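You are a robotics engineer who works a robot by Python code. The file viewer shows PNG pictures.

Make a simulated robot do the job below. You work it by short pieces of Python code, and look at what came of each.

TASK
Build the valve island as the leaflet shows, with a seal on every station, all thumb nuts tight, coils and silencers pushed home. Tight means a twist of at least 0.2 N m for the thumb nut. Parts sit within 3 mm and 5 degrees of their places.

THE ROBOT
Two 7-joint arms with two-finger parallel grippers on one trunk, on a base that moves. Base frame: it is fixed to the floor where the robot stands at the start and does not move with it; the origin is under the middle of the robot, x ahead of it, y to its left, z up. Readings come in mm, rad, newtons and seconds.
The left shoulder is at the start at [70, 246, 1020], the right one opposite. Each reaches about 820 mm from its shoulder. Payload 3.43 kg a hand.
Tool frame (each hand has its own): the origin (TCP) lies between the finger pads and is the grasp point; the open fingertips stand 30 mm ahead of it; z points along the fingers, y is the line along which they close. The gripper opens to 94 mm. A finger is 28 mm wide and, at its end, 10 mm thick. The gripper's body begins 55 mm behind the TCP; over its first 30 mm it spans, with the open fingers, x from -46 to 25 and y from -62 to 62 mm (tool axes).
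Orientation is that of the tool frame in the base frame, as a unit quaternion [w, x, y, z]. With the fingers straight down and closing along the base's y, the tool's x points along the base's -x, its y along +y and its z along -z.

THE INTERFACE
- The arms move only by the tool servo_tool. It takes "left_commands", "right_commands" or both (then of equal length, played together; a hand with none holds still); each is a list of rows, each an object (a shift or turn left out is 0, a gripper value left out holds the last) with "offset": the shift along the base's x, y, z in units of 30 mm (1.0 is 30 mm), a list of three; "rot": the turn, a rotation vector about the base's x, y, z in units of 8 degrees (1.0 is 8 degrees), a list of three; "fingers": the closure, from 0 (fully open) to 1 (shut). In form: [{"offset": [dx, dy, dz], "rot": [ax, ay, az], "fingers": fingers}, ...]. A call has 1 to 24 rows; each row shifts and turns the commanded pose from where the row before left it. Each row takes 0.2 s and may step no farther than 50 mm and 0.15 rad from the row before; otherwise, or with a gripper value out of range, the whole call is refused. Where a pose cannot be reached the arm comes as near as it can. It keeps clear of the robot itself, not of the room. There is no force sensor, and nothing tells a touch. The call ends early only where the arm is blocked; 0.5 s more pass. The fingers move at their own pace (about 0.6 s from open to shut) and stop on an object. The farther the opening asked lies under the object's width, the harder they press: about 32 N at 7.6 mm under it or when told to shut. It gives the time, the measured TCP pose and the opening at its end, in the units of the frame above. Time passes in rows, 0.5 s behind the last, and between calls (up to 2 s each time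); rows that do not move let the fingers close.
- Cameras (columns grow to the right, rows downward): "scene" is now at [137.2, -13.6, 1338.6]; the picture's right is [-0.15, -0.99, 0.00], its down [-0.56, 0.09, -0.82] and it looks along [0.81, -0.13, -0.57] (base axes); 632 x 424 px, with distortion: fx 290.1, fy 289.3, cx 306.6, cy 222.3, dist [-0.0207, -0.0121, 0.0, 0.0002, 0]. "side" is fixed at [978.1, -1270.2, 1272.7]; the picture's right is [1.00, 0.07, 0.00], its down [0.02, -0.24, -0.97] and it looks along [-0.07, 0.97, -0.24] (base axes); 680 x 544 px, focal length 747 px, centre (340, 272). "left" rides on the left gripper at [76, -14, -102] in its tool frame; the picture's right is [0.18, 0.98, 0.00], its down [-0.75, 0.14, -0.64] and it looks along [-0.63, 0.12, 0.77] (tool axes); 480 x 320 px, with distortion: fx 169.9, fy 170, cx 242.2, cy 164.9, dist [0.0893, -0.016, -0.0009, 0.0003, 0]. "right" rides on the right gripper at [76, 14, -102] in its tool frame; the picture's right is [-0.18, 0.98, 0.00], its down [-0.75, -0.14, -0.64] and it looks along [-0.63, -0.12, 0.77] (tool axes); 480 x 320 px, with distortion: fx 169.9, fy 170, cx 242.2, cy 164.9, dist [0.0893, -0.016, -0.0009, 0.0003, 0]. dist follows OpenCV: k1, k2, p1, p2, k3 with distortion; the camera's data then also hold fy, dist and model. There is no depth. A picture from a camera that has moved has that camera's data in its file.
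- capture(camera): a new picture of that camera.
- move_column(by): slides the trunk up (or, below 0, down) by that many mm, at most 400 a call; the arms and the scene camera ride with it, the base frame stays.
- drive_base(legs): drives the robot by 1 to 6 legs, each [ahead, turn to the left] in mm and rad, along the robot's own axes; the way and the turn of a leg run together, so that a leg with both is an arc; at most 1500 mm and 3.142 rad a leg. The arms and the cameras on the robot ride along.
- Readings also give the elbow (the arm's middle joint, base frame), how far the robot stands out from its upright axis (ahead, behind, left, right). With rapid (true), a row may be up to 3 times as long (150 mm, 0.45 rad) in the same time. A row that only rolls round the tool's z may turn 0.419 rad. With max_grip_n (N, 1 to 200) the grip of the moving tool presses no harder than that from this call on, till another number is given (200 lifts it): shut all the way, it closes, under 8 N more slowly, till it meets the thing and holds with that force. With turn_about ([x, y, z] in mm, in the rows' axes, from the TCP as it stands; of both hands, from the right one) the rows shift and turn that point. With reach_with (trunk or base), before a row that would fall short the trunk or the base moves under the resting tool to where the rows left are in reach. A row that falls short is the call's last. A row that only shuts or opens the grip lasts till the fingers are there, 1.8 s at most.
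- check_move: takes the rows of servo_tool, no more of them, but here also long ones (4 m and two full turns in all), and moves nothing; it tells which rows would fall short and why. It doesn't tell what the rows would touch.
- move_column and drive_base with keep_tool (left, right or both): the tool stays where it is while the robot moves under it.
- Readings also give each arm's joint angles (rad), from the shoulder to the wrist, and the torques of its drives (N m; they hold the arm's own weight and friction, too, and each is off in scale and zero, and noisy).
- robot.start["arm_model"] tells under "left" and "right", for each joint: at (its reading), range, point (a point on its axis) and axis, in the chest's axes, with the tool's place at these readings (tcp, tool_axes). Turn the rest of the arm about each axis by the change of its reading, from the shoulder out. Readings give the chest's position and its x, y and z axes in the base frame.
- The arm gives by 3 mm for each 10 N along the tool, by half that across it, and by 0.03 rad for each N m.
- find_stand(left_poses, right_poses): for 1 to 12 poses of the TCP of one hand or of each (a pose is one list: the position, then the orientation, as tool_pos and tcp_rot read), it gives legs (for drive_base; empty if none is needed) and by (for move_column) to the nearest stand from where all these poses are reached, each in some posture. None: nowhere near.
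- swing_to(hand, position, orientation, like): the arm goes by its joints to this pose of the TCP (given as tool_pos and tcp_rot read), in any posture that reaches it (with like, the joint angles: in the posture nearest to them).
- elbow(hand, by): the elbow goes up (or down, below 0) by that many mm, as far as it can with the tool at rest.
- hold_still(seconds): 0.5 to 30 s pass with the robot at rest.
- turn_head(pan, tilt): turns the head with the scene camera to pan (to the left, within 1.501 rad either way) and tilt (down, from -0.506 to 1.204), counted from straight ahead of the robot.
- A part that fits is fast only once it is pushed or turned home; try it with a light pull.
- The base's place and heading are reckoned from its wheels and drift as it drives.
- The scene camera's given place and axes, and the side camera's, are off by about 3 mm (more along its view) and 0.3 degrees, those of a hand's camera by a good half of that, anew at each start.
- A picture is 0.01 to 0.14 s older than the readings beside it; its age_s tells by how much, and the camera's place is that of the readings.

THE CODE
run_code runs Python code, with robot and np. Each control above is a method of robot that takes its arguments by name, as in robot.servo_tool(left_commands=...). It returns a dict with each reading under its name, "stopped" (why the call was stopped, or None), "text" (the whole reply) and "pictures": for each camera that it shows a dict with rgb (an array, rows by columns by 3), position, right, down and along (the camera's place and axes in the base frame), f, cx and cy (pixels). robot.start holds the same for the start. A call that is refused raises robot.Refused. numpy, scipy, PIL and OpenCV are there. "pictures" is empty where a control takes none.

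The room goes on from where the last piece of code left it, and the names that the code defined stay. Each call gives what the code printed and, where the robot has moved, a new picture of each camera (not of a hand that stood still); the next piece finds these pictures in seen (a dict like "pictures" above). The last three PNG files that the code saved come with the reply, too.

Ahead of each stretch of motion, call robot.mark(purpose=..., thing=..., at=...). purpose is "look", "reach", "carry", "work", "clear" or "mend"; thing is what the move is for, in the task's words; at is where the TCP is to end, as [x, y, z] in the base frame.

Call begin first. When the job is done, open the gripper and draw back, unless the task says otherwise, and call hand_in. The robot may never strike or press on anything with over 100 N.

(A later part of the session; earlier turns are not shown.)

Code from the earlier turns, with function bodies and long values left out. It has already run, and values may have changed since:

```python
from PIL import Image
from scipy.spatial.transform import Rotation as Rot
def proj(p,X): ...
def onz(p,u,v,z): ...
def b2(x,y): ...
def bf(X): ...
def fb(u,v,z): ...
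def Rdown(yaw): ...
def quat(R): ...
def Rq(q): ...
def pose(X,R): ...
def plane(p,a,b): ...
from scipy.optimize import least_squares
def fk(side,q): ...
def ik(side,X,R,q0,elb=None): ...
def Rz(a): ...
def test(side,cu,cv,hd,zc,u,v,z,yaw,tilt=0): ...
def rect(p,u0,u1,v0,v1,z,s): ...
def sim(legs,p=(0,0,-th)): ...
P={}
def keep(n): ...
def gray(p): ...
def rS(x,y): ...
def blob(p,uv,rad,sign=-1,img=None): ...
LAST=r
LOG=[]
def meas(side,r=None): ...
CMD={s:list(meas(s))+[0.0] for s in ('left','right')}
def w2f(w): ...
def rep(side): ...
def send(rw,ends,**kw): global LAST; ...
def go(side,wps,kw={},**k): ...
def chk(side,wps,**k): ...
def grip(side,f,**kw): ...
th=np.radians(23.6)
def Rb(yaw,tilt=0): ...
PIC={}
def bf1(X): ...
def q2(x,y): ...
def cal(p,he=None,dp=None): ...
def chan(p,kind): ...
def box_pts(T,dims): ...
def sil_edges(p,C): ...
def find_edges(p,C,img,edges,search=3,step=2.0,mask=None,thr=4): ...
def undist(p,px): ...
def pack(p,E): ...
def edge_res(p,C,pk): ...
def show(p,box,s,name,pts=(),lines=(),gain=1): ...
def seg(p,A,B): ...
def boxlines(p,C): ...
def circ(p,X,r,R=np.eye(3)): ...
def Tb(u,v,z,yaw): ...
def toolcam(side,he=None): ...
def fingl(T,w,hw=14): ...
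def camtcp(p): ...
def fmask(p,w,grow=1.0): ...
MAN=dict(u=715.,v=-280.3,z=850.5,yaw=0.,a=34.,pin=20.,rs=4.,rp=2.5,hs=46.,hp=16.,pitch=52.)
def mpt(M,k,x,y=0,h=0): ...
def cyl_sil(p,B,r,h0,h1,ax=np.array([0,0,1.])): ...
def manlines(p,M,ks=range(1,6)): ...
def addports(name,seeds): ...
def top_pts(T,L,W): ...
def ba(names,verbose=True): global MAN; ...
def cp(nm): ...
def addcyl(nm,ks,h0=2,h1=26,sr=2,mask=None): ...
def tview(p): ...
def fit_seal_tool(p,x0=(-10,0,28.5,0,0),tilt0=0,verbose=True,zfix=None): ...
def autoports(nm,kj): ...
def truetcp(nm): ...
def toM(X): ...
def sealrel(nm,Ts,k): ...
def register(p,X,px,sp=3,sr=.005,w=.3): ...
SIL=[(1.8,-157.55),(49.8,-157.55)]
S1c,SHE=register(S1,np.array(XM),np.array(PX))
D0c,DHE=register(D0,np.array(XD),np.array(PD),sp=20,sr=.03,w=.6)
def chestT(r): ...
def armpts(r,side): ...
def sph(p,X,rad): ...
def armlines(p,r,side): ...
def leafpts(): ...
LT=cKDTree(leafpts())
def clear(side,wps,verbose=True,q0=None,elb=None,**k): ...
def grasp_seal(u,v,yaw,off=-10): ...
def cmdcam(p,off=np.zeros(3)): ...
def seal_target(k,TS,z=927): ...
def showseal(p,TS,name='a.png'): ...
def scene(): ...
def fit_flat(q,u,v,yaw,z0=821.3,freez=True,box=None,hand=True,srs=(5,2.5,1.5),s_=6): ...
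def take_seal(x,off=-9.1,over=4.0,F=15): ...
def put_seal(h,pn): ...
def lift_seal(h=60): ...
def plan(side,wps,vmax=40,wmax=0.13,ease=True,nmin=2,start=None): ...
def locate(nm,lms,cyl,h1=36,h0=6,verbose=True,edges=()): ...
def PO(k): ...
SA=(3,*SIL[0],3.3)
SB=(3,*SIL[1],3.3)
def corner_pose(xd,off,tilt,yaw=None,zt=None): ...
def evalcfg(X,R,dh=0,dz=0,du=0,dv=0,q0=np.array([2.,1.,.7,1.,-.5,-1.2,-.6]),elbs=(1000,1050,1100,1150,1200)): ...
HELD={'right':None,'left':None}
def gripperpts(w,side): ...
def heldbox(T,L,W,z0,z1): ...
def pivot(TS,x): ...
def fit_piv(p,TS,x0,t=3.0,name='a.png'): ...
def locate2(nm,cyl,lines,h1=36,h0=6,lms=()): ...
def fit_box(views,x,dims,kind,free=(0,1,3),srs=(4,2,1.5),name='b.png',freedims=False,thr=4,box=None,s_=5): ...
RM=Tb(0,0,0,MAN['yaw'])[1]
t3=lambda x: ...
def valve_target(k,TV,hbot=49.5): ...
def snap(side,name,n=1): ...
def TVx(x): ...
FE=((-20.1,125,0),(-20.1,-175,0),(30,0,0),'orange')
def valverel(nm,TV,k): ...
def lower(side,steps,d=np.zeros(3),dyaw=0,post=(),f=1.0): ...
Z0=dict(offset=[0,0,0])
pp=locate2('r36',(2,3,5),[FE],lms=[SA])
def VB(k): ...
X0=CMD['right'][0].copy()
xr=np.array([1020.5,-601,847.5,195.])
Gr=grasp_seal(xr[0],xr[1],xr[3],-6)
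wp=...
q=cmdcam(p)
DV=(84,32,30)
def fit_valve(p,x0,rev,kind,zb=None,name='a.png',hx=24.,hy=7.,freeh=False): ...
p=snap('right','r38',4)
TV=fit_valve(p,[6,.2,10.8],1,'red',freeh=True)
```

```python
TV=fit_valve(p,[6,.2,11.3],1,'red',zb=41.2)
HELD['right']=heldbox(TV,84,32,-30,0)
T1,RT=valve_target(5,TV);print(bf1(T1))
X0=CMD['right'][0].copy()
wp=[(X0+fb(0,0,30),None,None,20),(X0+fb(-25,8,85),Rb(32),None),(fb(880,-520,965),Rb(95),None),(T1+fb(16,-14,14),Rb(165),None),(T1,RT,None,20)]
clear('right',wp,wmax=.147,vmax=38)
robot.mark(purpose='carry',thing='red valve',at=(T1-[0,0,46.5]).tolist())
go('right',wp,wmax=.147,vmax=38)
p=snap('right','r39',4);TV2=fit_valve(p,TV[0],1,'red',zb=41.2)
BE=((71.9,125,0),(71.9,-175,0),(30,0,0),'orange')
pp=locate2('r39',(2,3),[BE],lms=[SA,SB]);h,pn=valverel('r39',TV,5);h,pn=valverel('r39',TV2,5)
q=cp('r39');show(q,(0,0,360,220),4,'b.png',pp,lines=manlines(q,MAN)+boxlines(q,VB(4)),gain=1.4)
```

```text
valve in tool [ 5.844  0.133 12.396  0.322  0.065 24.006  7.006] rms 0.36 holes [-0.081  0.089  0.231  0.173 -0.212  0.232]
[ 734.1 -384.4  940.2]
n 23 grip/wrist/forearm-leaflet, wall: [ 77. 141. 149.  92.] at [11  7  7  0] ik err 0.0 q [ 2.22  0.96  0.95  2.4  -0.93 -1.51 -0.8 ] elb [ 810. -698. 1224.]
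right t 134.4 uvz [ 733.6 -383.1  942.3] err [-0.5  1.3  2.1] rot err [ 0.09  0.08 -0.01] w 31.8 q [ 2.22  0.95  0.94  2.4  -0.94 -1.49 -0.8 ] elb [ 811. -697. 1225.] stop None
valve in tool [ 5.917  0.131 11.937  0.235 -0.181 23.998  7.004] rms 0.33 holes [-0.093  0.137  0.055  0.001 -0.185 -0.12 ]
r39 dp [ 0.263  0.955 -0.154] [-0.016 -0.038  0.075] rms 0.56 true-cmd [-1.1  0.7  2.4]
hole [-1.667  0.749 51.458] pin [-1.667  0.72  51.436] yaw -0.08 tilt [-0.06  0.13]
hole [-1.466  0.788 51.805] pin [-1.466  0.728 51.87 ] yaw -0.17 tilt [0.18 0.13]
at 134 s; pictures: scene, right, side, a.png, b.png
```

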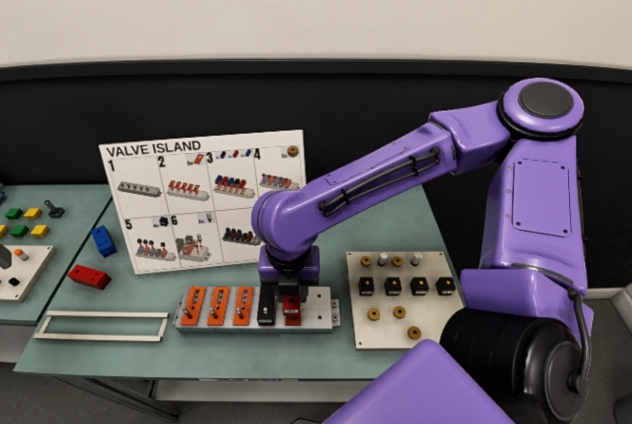

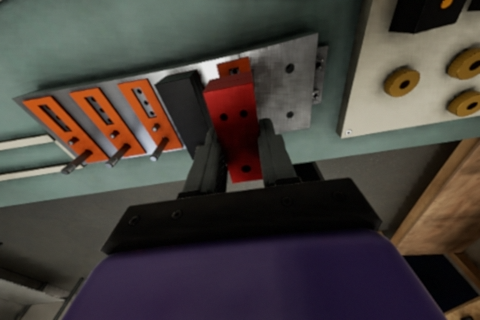

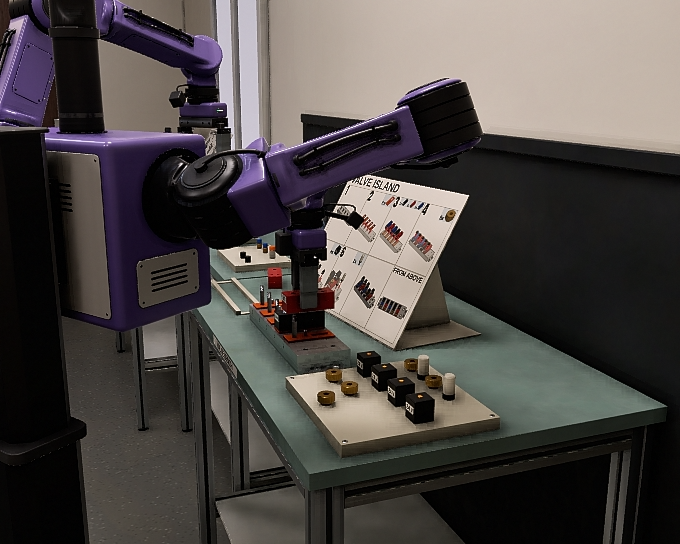

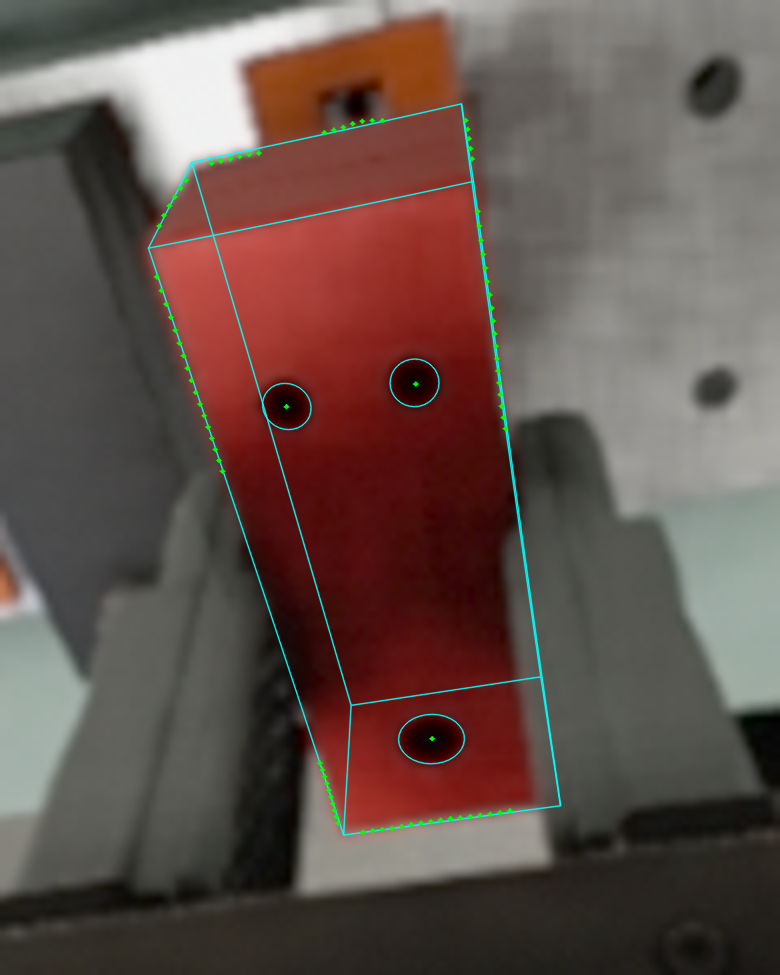

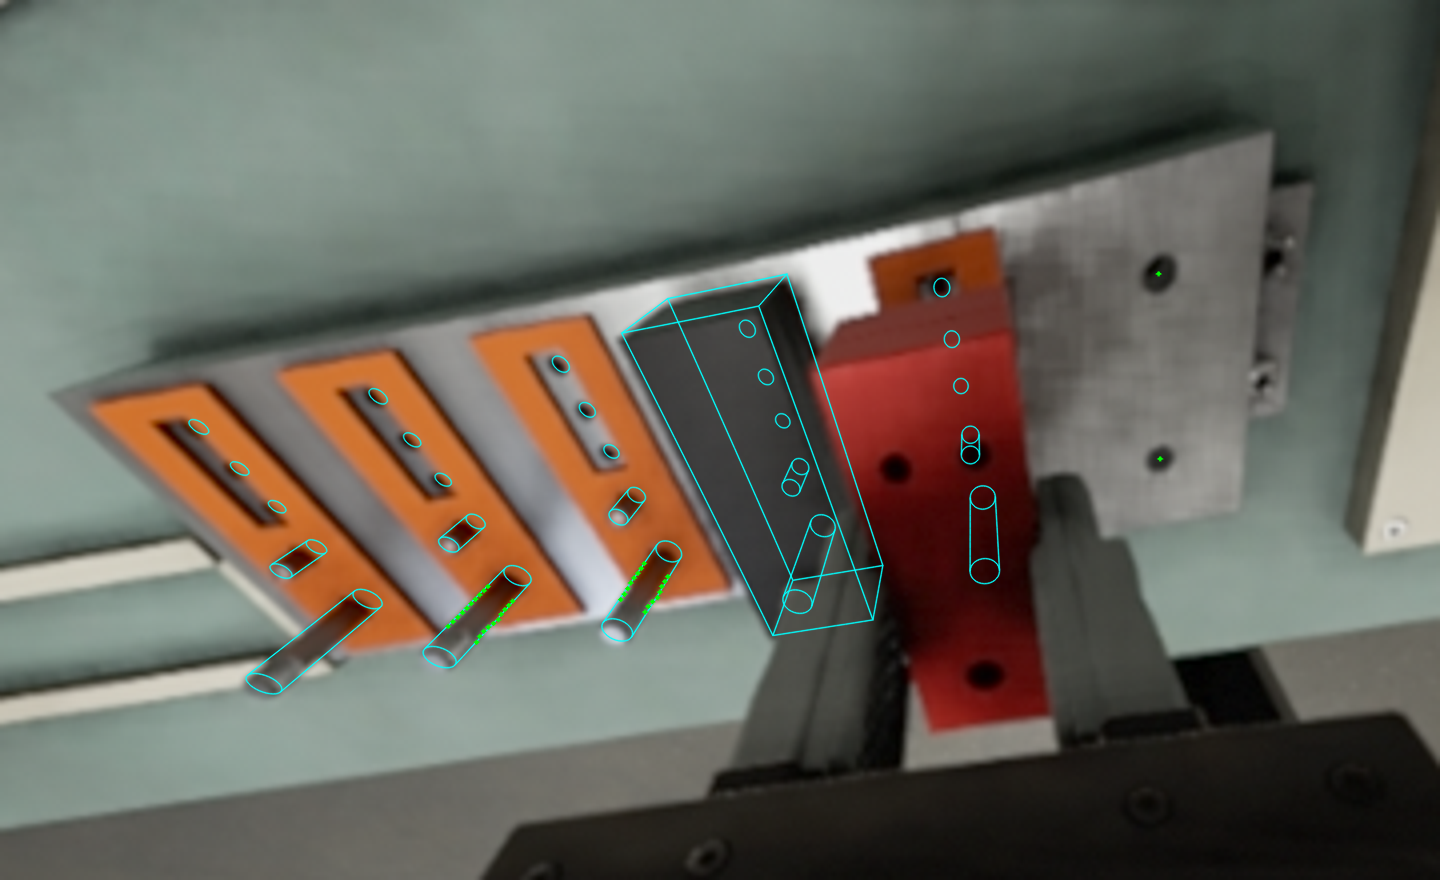

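```python
def sidepic(n=3):
    D=dict(D0c);D['rgb']=np.mean([robot.capture(camera='side')['pictures']['side']['rgb'] for i in range(n)],0);return D
Dn=sidepic();X,R=truetcp('r39');Tw=(X+R@TV2[0],R@TV2[1])
show(Dn,(270,280,345,350),14,'c.png',lines=manlines(Dn,MAN,(5,))+boxlines(Dn,box_pts(Tw,(84,32,-30,0)))+boxlines(Dn,box_pts((mpt(MAN,5,26),RM),(84,32,0,3))),gain=1.6)
```

```text
at 134 s; pictures: c.png
```

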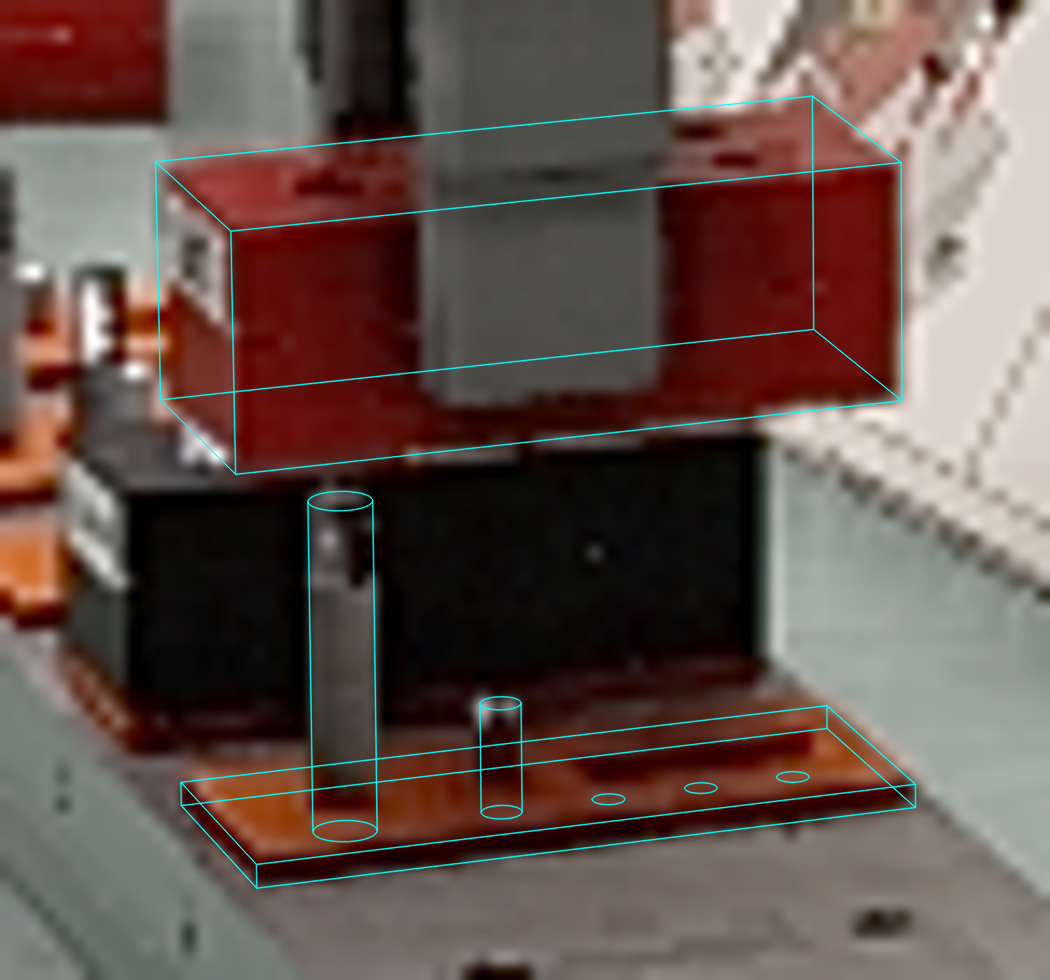

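```python
TV=TV2
lower('right',[2,4,4,3,2],fb(1.3,-.75,0))
p=snap('right','r40',3);pp=locate2('r40',(2,3),[BE],lms=[SA,SB]);h,pn=valverel('r40',TV,5);fit_valve(p,TV[0],1,'red',zb=41.2);print(LAST['right_joint torques'],LOG[-2]['right_joint torques'])
```

```text
right t 135.9 uvz [ 735.5 -384.1  926.7] err [0.1 1.1 1.5] rot err [-0.16  0.15 -0.14] w 31.7 q [ 2.18  0.94  0.92  2.4  -1.   -1.46 -0.8 ] elb [ 815. -693. 1223.] stop None
r40 dp [0.304 0.715 0.624] [-0.021 -0.014  0.031] rms 0.6 true-cmd [-0.6  1.5  1.6]
hole [ 0.253  0.715 36.07 ] pin [ 0.252  0.61  36.078] yaw -0.3 tilt [ 0.03 -0.1 ]
valve in tool [ 6.321  0.141 11.935  0.205  1.059 24.006  7.004] rms 0.68 holes [ 0.016  0.131  0.088  0.42  -0.117  0.205]
[10.1, -2.24, 6.78, -1.79, -0.28, -0.1, -0.03] [9.89, -2.39, 6.76, -1.98, 0.01, -0.2, -0.04]
at 136 s; pictures: scene, right, side, a.png
```

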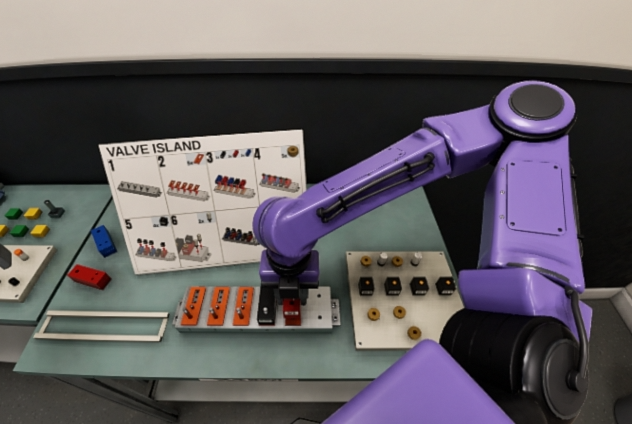

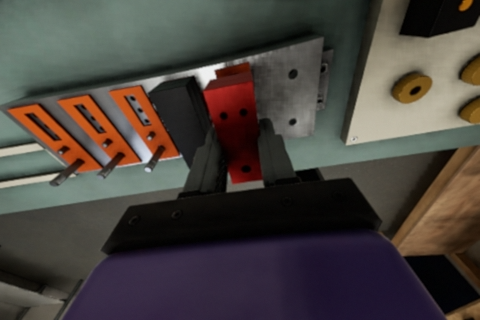

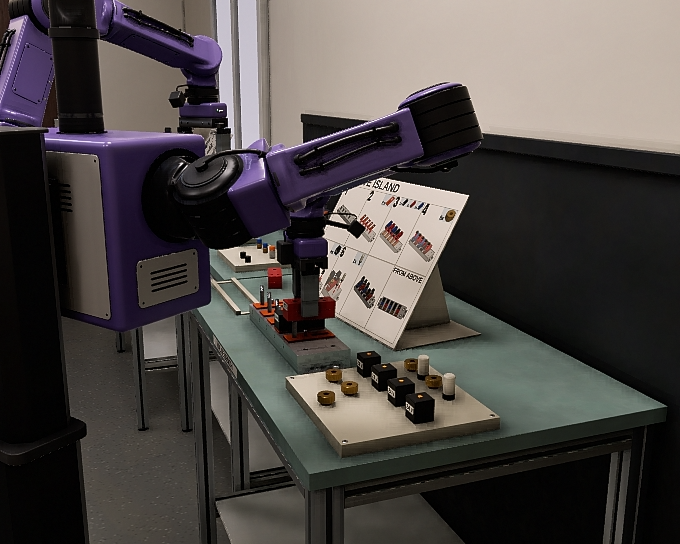

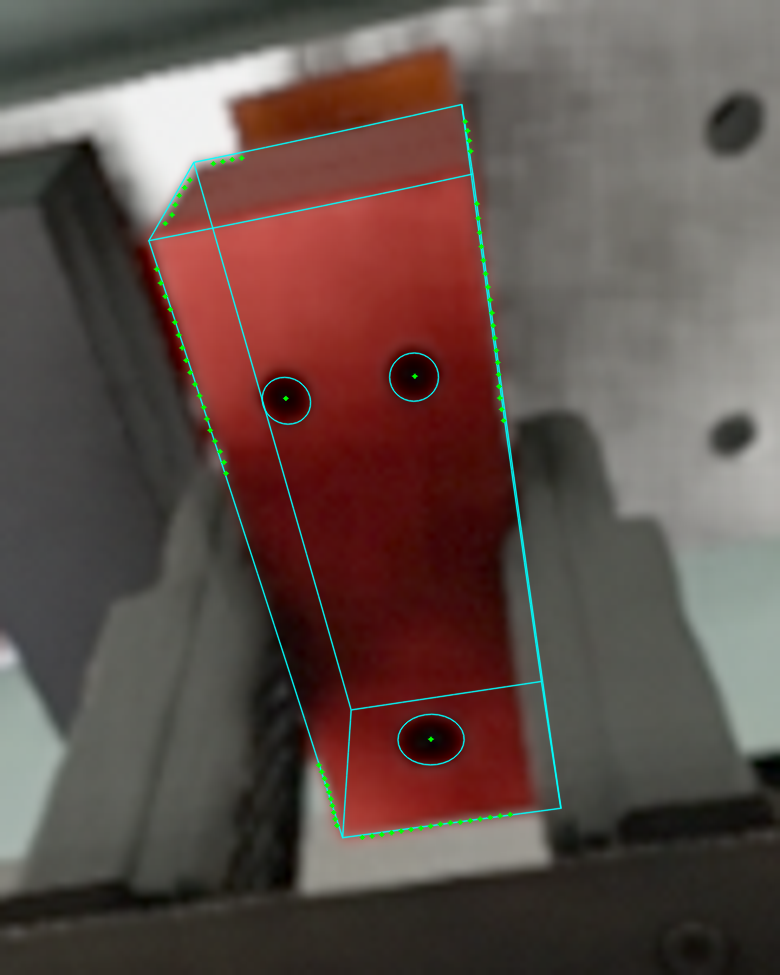

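```python
lower('right',[4,6,6,5,4,4,3,2],fb(0,-.45,0),post=[Z0,dict(fingers=w2f(39))]);HELD['right']=None
p=snap('right','r41',3);pp=locate2('r41',(2,3),[BE],lms=[SA,SB]);h,pn=valverel('r41',TV,5);q=cp('r41')
def VH(q,k): return [circ(q,mpt(MAN,k,50,s_*7,33),2.6) for s_ in (1,-1)]
show(q,(130,40,330,200),6,'a.png',pp,boxlines(q,VB(5))+boxlines(q,VB(4))+VH(q,5)+[circ(q,mpt(MAN,5,0,0,42),4)],1.6)
```

```text
right t 138.4 uvz [ 735.  -384.   893.5] err [-0.3  1.6  2.3] rot err [ 0.11 -0.03 -0.14] w 38.6 q [ 2.11  0.92  0.87  2.39 -1.14 -1.38 -0.8 ] elb [ 824. -682. 1211.] stop None
r41 dp [ 0.021 -0.128 -0.108] [ 0.001 -0.034  0.057] rms 0.57 true-cmd [-0.7  1.1  2.1]
hole [ 0.37  -0.015  2.444] pin [ 0.37  -0.119  2.555] yaw -0.3 tilt [0.32 0.1 ]
at 138 s; pictures: scene, right, side, a.png
```

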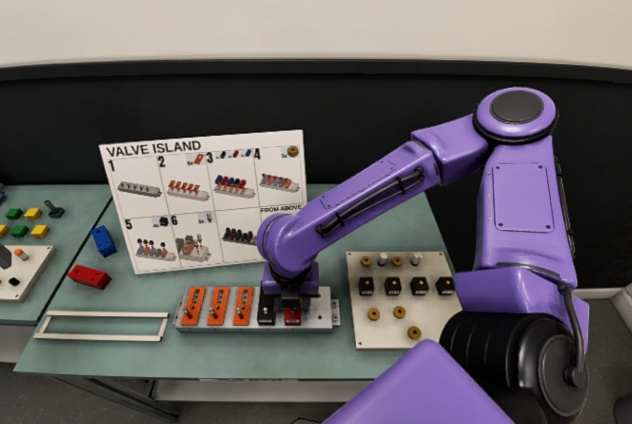

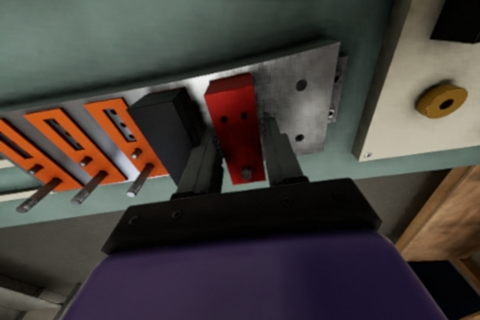

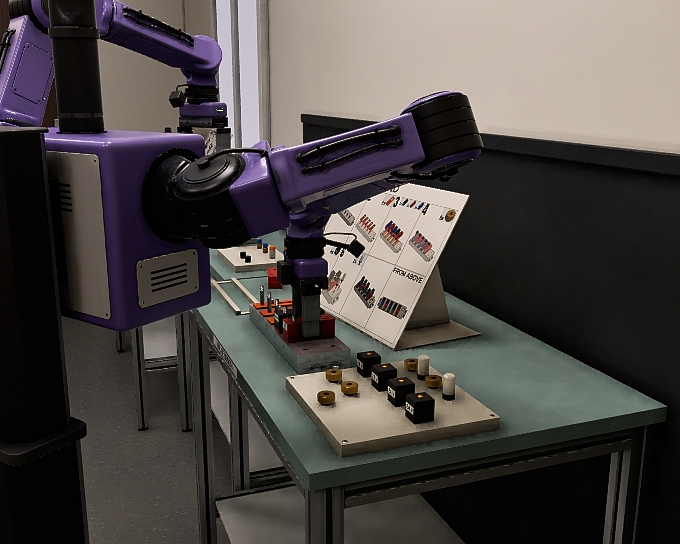

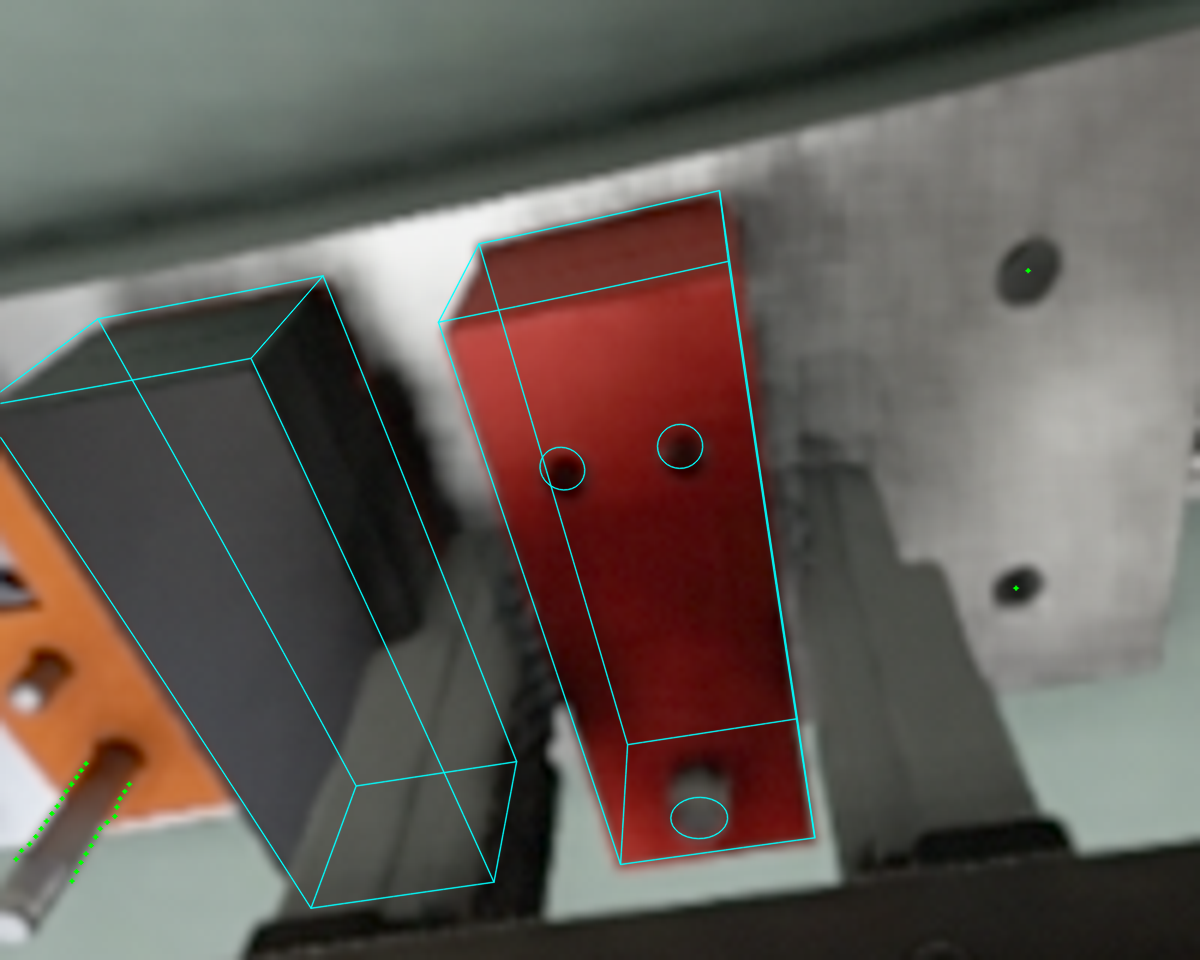

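```python
Sn=dict(S1c);Sn['rgb']=P['p1']['scene']['rgb']
xr2=fit_box([Sn],[812,93,848,253],(84,32,30),'red',free=(0,1,3),srs=(5,3,2,1.5),thr=2.5,name='a.png')
xb1=fit_box([Sn],[905,92,848,203],(84,32,30),'blue',free=(0,1,3),srs=(5,3,2,1.5),thr=2.5,name='b.png')
for nm in ('r17','r18'):
    q=cmdcam(PIC[nm])
    if nm=='r17':
        for px,z_ in [((612,495),818),((503,652),848),((545,690),848),((820,492),818),((715,645),848)]: print(px,bf1(onz(q,px[0]/10-.5,240+px[1]/10-.5,z_)))
show(PIC['r28'],(280,155,335,195),18,'c.png',gain=2)
print(bf1(onz(PIC['l1'],172,172.5,848)),bf1(onz(PIC['l1'],173,178,848)))
```

```text
box [816.701  93.971 254.074] 0.23 31
box [903.534  93.381 219.812] 0.44 16
(612, 495) [1080.9  101.2  818. ]
(503, 652) [1081.2   89.2  848. ]
(545, 690) [1069.   119.2  848. ]
(820, 492) [1046.    76.9  818. ]
(715, 645) [1048.7   64.   848. ]
[1002.    79.8  848. ] [1020.8   94.2  848. ]
at 138 s; pictures: a.png, b.png, c.png
```

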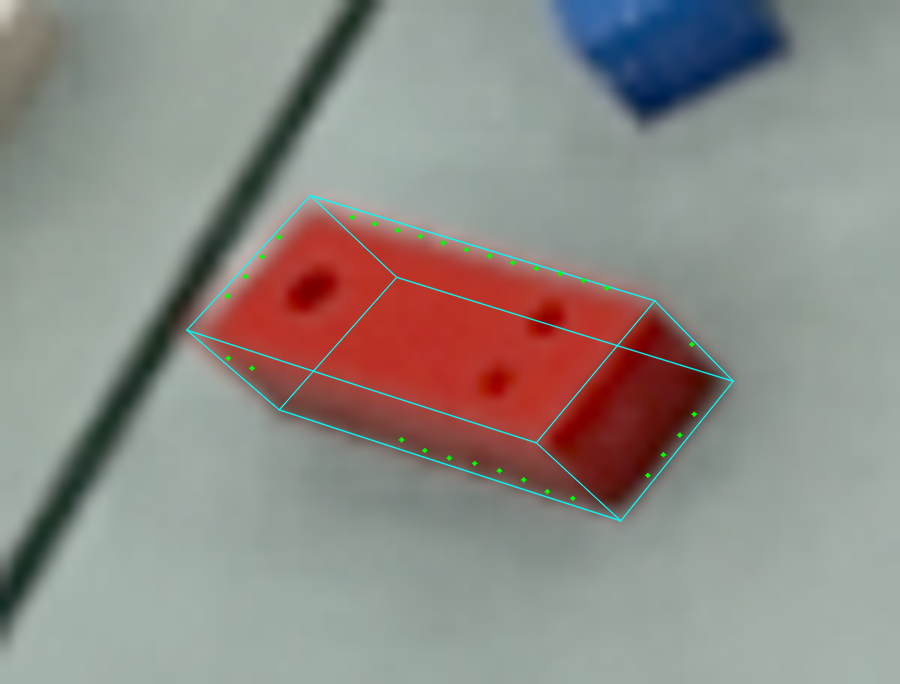

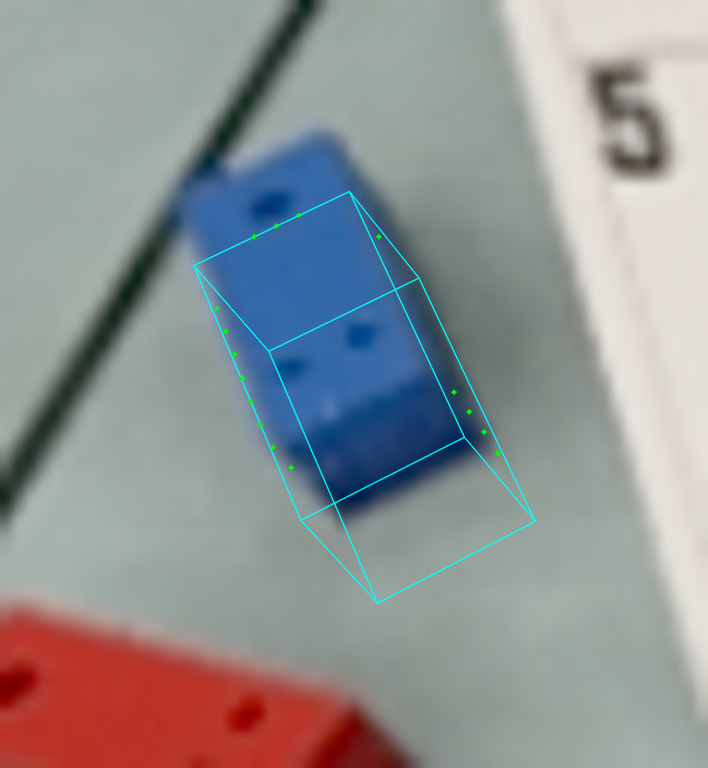

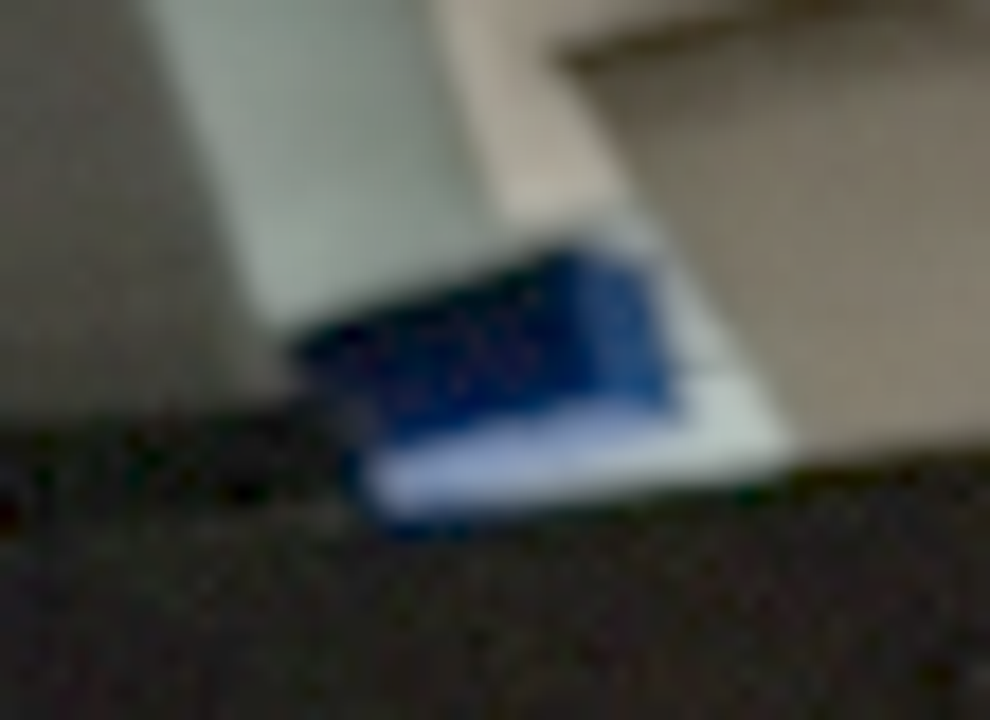

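```python
def ev(side,cu,cv,hd,zc,u,v,z,yaw,q0=None):
    C=fb(cu,cv,zc);Rb_=Rz(th+np.radians(hd));q0=np.array([2.3,.6,.6,1.6,-.6,-1.2,1.]) if q0 is None else q0
    best=None
    for j7 in (-2,0,2):
        q0=q0.copy();q0[6]=j7
        q,e=ik(side,Rb_.T@(fb(u,v,z)-C),Rb_.T@Rb(yaw),q0)
        if best is None or e<best[1]-.01: best=(q,e)
    q,e=best;pts=fk(side,q)[2]@Rb_.T+C;fa=np.linspace(pts[4],pts[5],25)
    return round(e),round(min(LT.query(fa)[0].min()-42,LT.query(pts[5])[0]-50)),round(q[3],1),round(q[6],1)
for cfg in [(345,-270,-18,1128),(345,-240,-15,1128),(345,-220,-12,1128),(345,-250,-25,1128)]:
    print(cfg)
    print(' L',{n:ev('left',*cfg,*a) for n,a in dict(red=(819,100,857,74),b1=(924,110,857,39),b2=(1042,88,857,35),b2h=(1042,88,930,35),s1=(734,-176,890,180),s3=(734,-280,890,180),s3n=(731,-280,890,0),redn=(819,100,857,-106)).items()})
    print(' R',{n:ev('right',*cfg,*a) for n,a in dict(nut=(850,-635,875,0),sil=(850,-675,890,0),coil=(785,-715,880,0),s1=(714,-176,920,0),c1=(764,-176,920,0),s5=(714,-384,920,0)).items()})
```

```text
(345, -270, -18, 1128)
 L {'red': (0, 103, np.float64(2.1), np.float64(1.0)), 'b1': (0, 55, np.float64(1.6), np.float64(0.8)), 'b2': (0, 34, np.float64(1.0), np.float64(1.0)), 'b2h': (0, 53, np.float64(1.0), np.float64(1.0)), 's1': (0, 179, np.float64(2.4), np.float64(-1.5)), 's3': (0, 191, np.float64(2.2), np.float64(-1.4)), 's3n': (0, 193, np.float64(2.2), np.float64(1.1)), 'redn': (0, 103, np.float64(2.1), np.float64(-1.7))}
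 R {'nut': (0, 218, np.float64(1.3), np.float64(0.1)), 'sil': (0, 257, np.float64(1.3), np.float64(0.1)), 'coil': (0, 316, np.float64(1.5), np.float64(-0.1)), 's1': (0, 211, np.float64(1.4), np.float64(1.7)), 'c1': (0, 168, np.float64(1.2), np.float64(1.7)), 's5': (0, 234, np.float64(1.9), np.float64(0.5))}
(345, -240, -15, 1128)
 L {'red': (0, 103, np.float64(2.1), np.float64(1.1)), 'b1': (0, 55, np.float64(1.6), np.float64(0.9)), 'b2': (0, 37, np.float64(1.0), np.float64(1.0)), 'b2h': (0, 53, np.float64(1.0), np.float64(1.1)), 's1': (0, 179, np.float64(2.3), np.float64(-1.5)), 's3': (0, 191, np.float64(2.1), np.float64(-1.4)), 's3n': (0, 193, np.float64(2.1), np.float64(1.1)), 'redn': (0, 103, np.float64(2.1), np.float64(-1.6))}
 R {'nut': (0, 218, np.float64(1.4), np.float64(0.1)), 'sil': (0, 257, np.float64(1.3), np.float64(0.1)), 'coil': (0, 316, np.float64(1.5), np.float64(-0.2)), 's1': (0, 211, np.float64(1.6), np.float64(1.4)), 'c1': (0, 168, np.float64(1.4), np.float64(1.4)), 's5': (0, 234, np.float64(2.0), np.float64(0.3))}
(345, -220, -12, 1128)
 L {'red': (0, 103, np.float64(2.1), np.float64(1.2)), 'b1': (0, 55, np.float64(1.6), np.float64(1.0)), 'b2': (0, 39, np.float64(0.9), np.float64(1.1)), 'b2h': (0, 53, np.float64(0.9), np.float64(1.1)), 's1': (0, 179, np.float64(2.2), np.float64(-1.5)), 's3': (0, 191, np.float64(2.0), np.float64(-1.5)), 's3n': (0, 193, np.float64(2.0), np.float64(0.9)), 'redn': (0, 103, np.float64(2.1), np.float64(-1.5))}
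 R {'nut': (0, 218, np.float64(1.4), np.float64(0.0)), 'sil': (0, 257, np.float64(1.3), np.float64(0.0)), 'coil': (0, 316, np.float64(1.5), np.float64(-0.2)), 's1': (0, 211, np.float64(1.7), np.float64(1.2)), 'c1': (0, 168, np.float64(1.5), np.float64(1.2)), 's5': (0, 234, np.float64(2.1), np.float64(0.2))}
(345, -250, -25, 1128)
 L {'red': (0, 103, np.float64(2.1), np.float64(0.9)), 'b1': (0, 55, np.float64(1.7), np.float64(0.7)), 'b2': (0, 36, np.float64(1.2), np.float64(1.0)), 'b2h': (0, 53, np.float64(1.2), np.float64(1.0)), 's1': (0, 179, np.float64(2.5), np.float64(-1.5)), 's3': (0, 191, np.float64(2.3), np.float64(-1.4)), 's3n': (0, 193, np.float64(2.3), np.float64(1.1)), 'redn': (0, 103, np.float64(2.1), np.float64(-1.8))}
 R {'nut': (0, 218, np.float64(1.1), np.float64(0.2)), 'sil': (0, 257, np.float64(1.0), np.float64(0.2)), 'coil': (0, 316, np.float64(1.3), np.float64(-0.0)), 's1': (0, 211, np.float64(1.4), np.float64(1.8)), 'c1': (13, 177, np.float64(1.2), np.float64(1.7)), 's5': (0, 234, np.float64(1.8), np.float64(0.5))}
at 138 s; pictures: none, as the robot has not moved
```

```python
X0=CMD['right'][0].copy()
robot.mark(purpose='clear',thing='red valve',at=(X0+[0,0,95]).tolist())
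go('right',[(X0+[0,0,95],None,None)],vmax=35)
bx,by,bh=LAST['robot x, y, heading'];C0,RC0=chestT(LAST);hd0=np.arctan2(RC0[1,0],RC0[0,0])
d=fb(348,-245,0)-[C0[0],C0[1],0];a1=np.arctan2(d[1],d[0])-hd0;a2=th+np.radians(-14)-(hd0+a1)
legs=[[0,float(a1)],[float(np.linalg.norm(d)),0],[0,float(a2)]];print(legs)
# the commanded poses ride along with the base: keep them in chest axes
OLD=dict(C=C0,R=RC0,meas={s_:meas(s_) for s_ in CMD},MAN=dict(MAN),th=th)
robot.mark(purpose='reach',thing='red valve',at=fb(819,100,857).tolist())
LAST=robot.drive_base(legs=legs);print(LAST['stopped'])
LAST=robot.turn_head(pan=0.25,tilt=0.85);print(LAST['text'])
```

```text
right t 139.9 uvz [ 734.8 -386.1  987.3] err [-0.6 -0.4  1.1] rot err [ 0.11 -0.03 -0.14] w 38.6 q [ 2.37  0.96  0.97  2.39 -0.74 -1.58 -0.82] elb [ 795. -708. 1249.] stop None
[[0, 1.0170874451795922], [194.78637994622716, 0], [0, -1.8600686213511832]]
None
time: 150.2
left_tool_pos: [897.3, 213.0, 1133.0]
left_tcp_rot: [0.0, -0.075, 0.997, 0.0]
left_grip_width: 94.0
left_joint angles: [2.827, 0.066, 0.119, 1.566, 0.337, -1.513, 0.564]
left_joint torques: [12.96, 0.32, 1.32, -7.16, 0.03, -0.06, 0.01]
left_elbow: [569.4, 197.4, 1394.9]
right_tool_pos: [786.0, -201.1, 987.4]
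right_tcp_rot: [0.002, 0.974, -0.227, 0.001]
right_grip_width: 38.6
right_joint angles: [2.344, 0.967, 0.988, 2.388, -0.747, -1.6, -0.808]
right_joint torques: [8.76, -2.34, 6.25, -2.2, -0.04, -0.13, -0.02]
right_elbow: [703.0, -520.8, 1244.6]
trunk travel left (down, up): [-707.0, 133.0]
robot x, y, heading: [420.2, -88.1, 0.147]
stands out: [571.0, 272.0, 315.0, 544.0]
chest position: [422.9, -84.7, 1126.9]
chest axes: [[0.9891, 0.1473, -0.0001], [-0.1473, 0.9891, 0.0001], [0.0001, 0.0, 1.0]]
head pan, tilt: [0.248, 0.848]
at 150 s; pictures: scene, right, left, side
```

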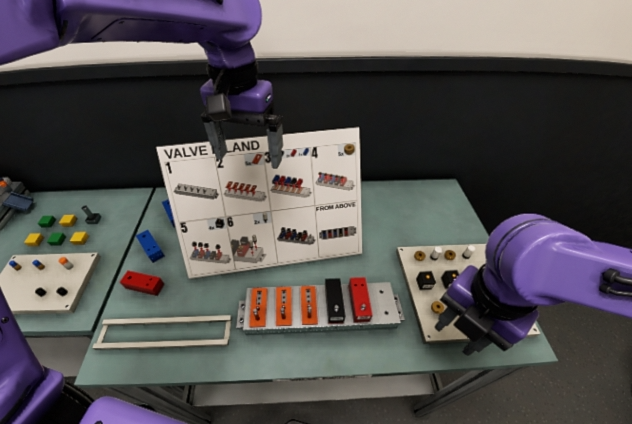

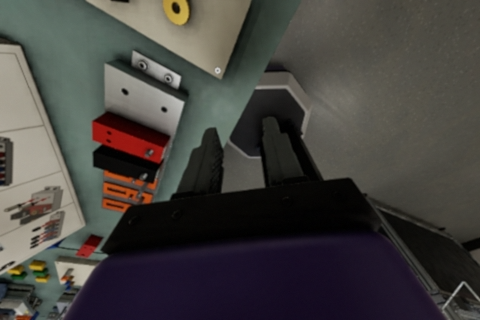

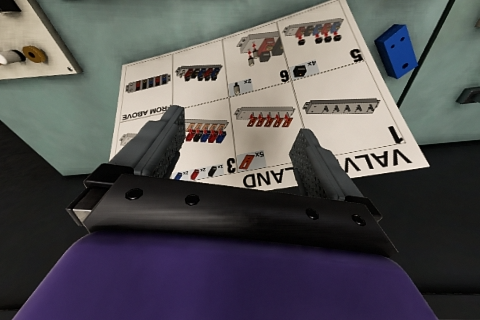

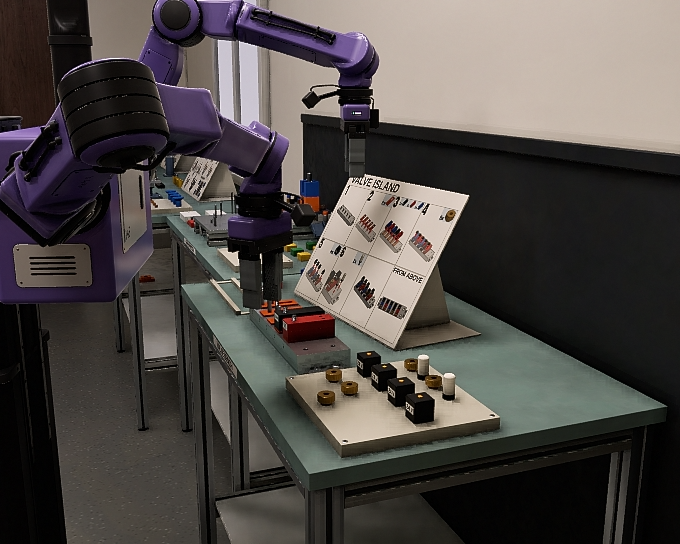

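```python
for s_ in CMD: CMD[s_]=list(meas(s_))+[CMD[s_][2]]
pl=snap('left','l2',4);p=snap('right','r42',3)
im=Image.fromarray(pl['rgb'].clip(0,255).astype(np.uint8)).crop((110,0,440,200)).rotate(180).resize((1650,1000),Image.LANCZOS);im.save('a.png')
q=cal(p);show(q,(60,30,240,230),5,'b.png',lines=boxlines(q,VB(5))+VH(q,5)+[circ(q,mpt(MAN,3,*s_),3.3) for s_ in SIL],gain=1.3)
S2=scene();show(S2,(220,255,420,355),7,'c.png',lines=boxlines(S2,VB(5))+manlines(S2,MAN,(1,2,3))+[circ(S2,mpt(MAN,3,*s_),3.3) for s_ in SIL])
```

```text
at 150 s; pictures: a.png, b.png, c.png
```

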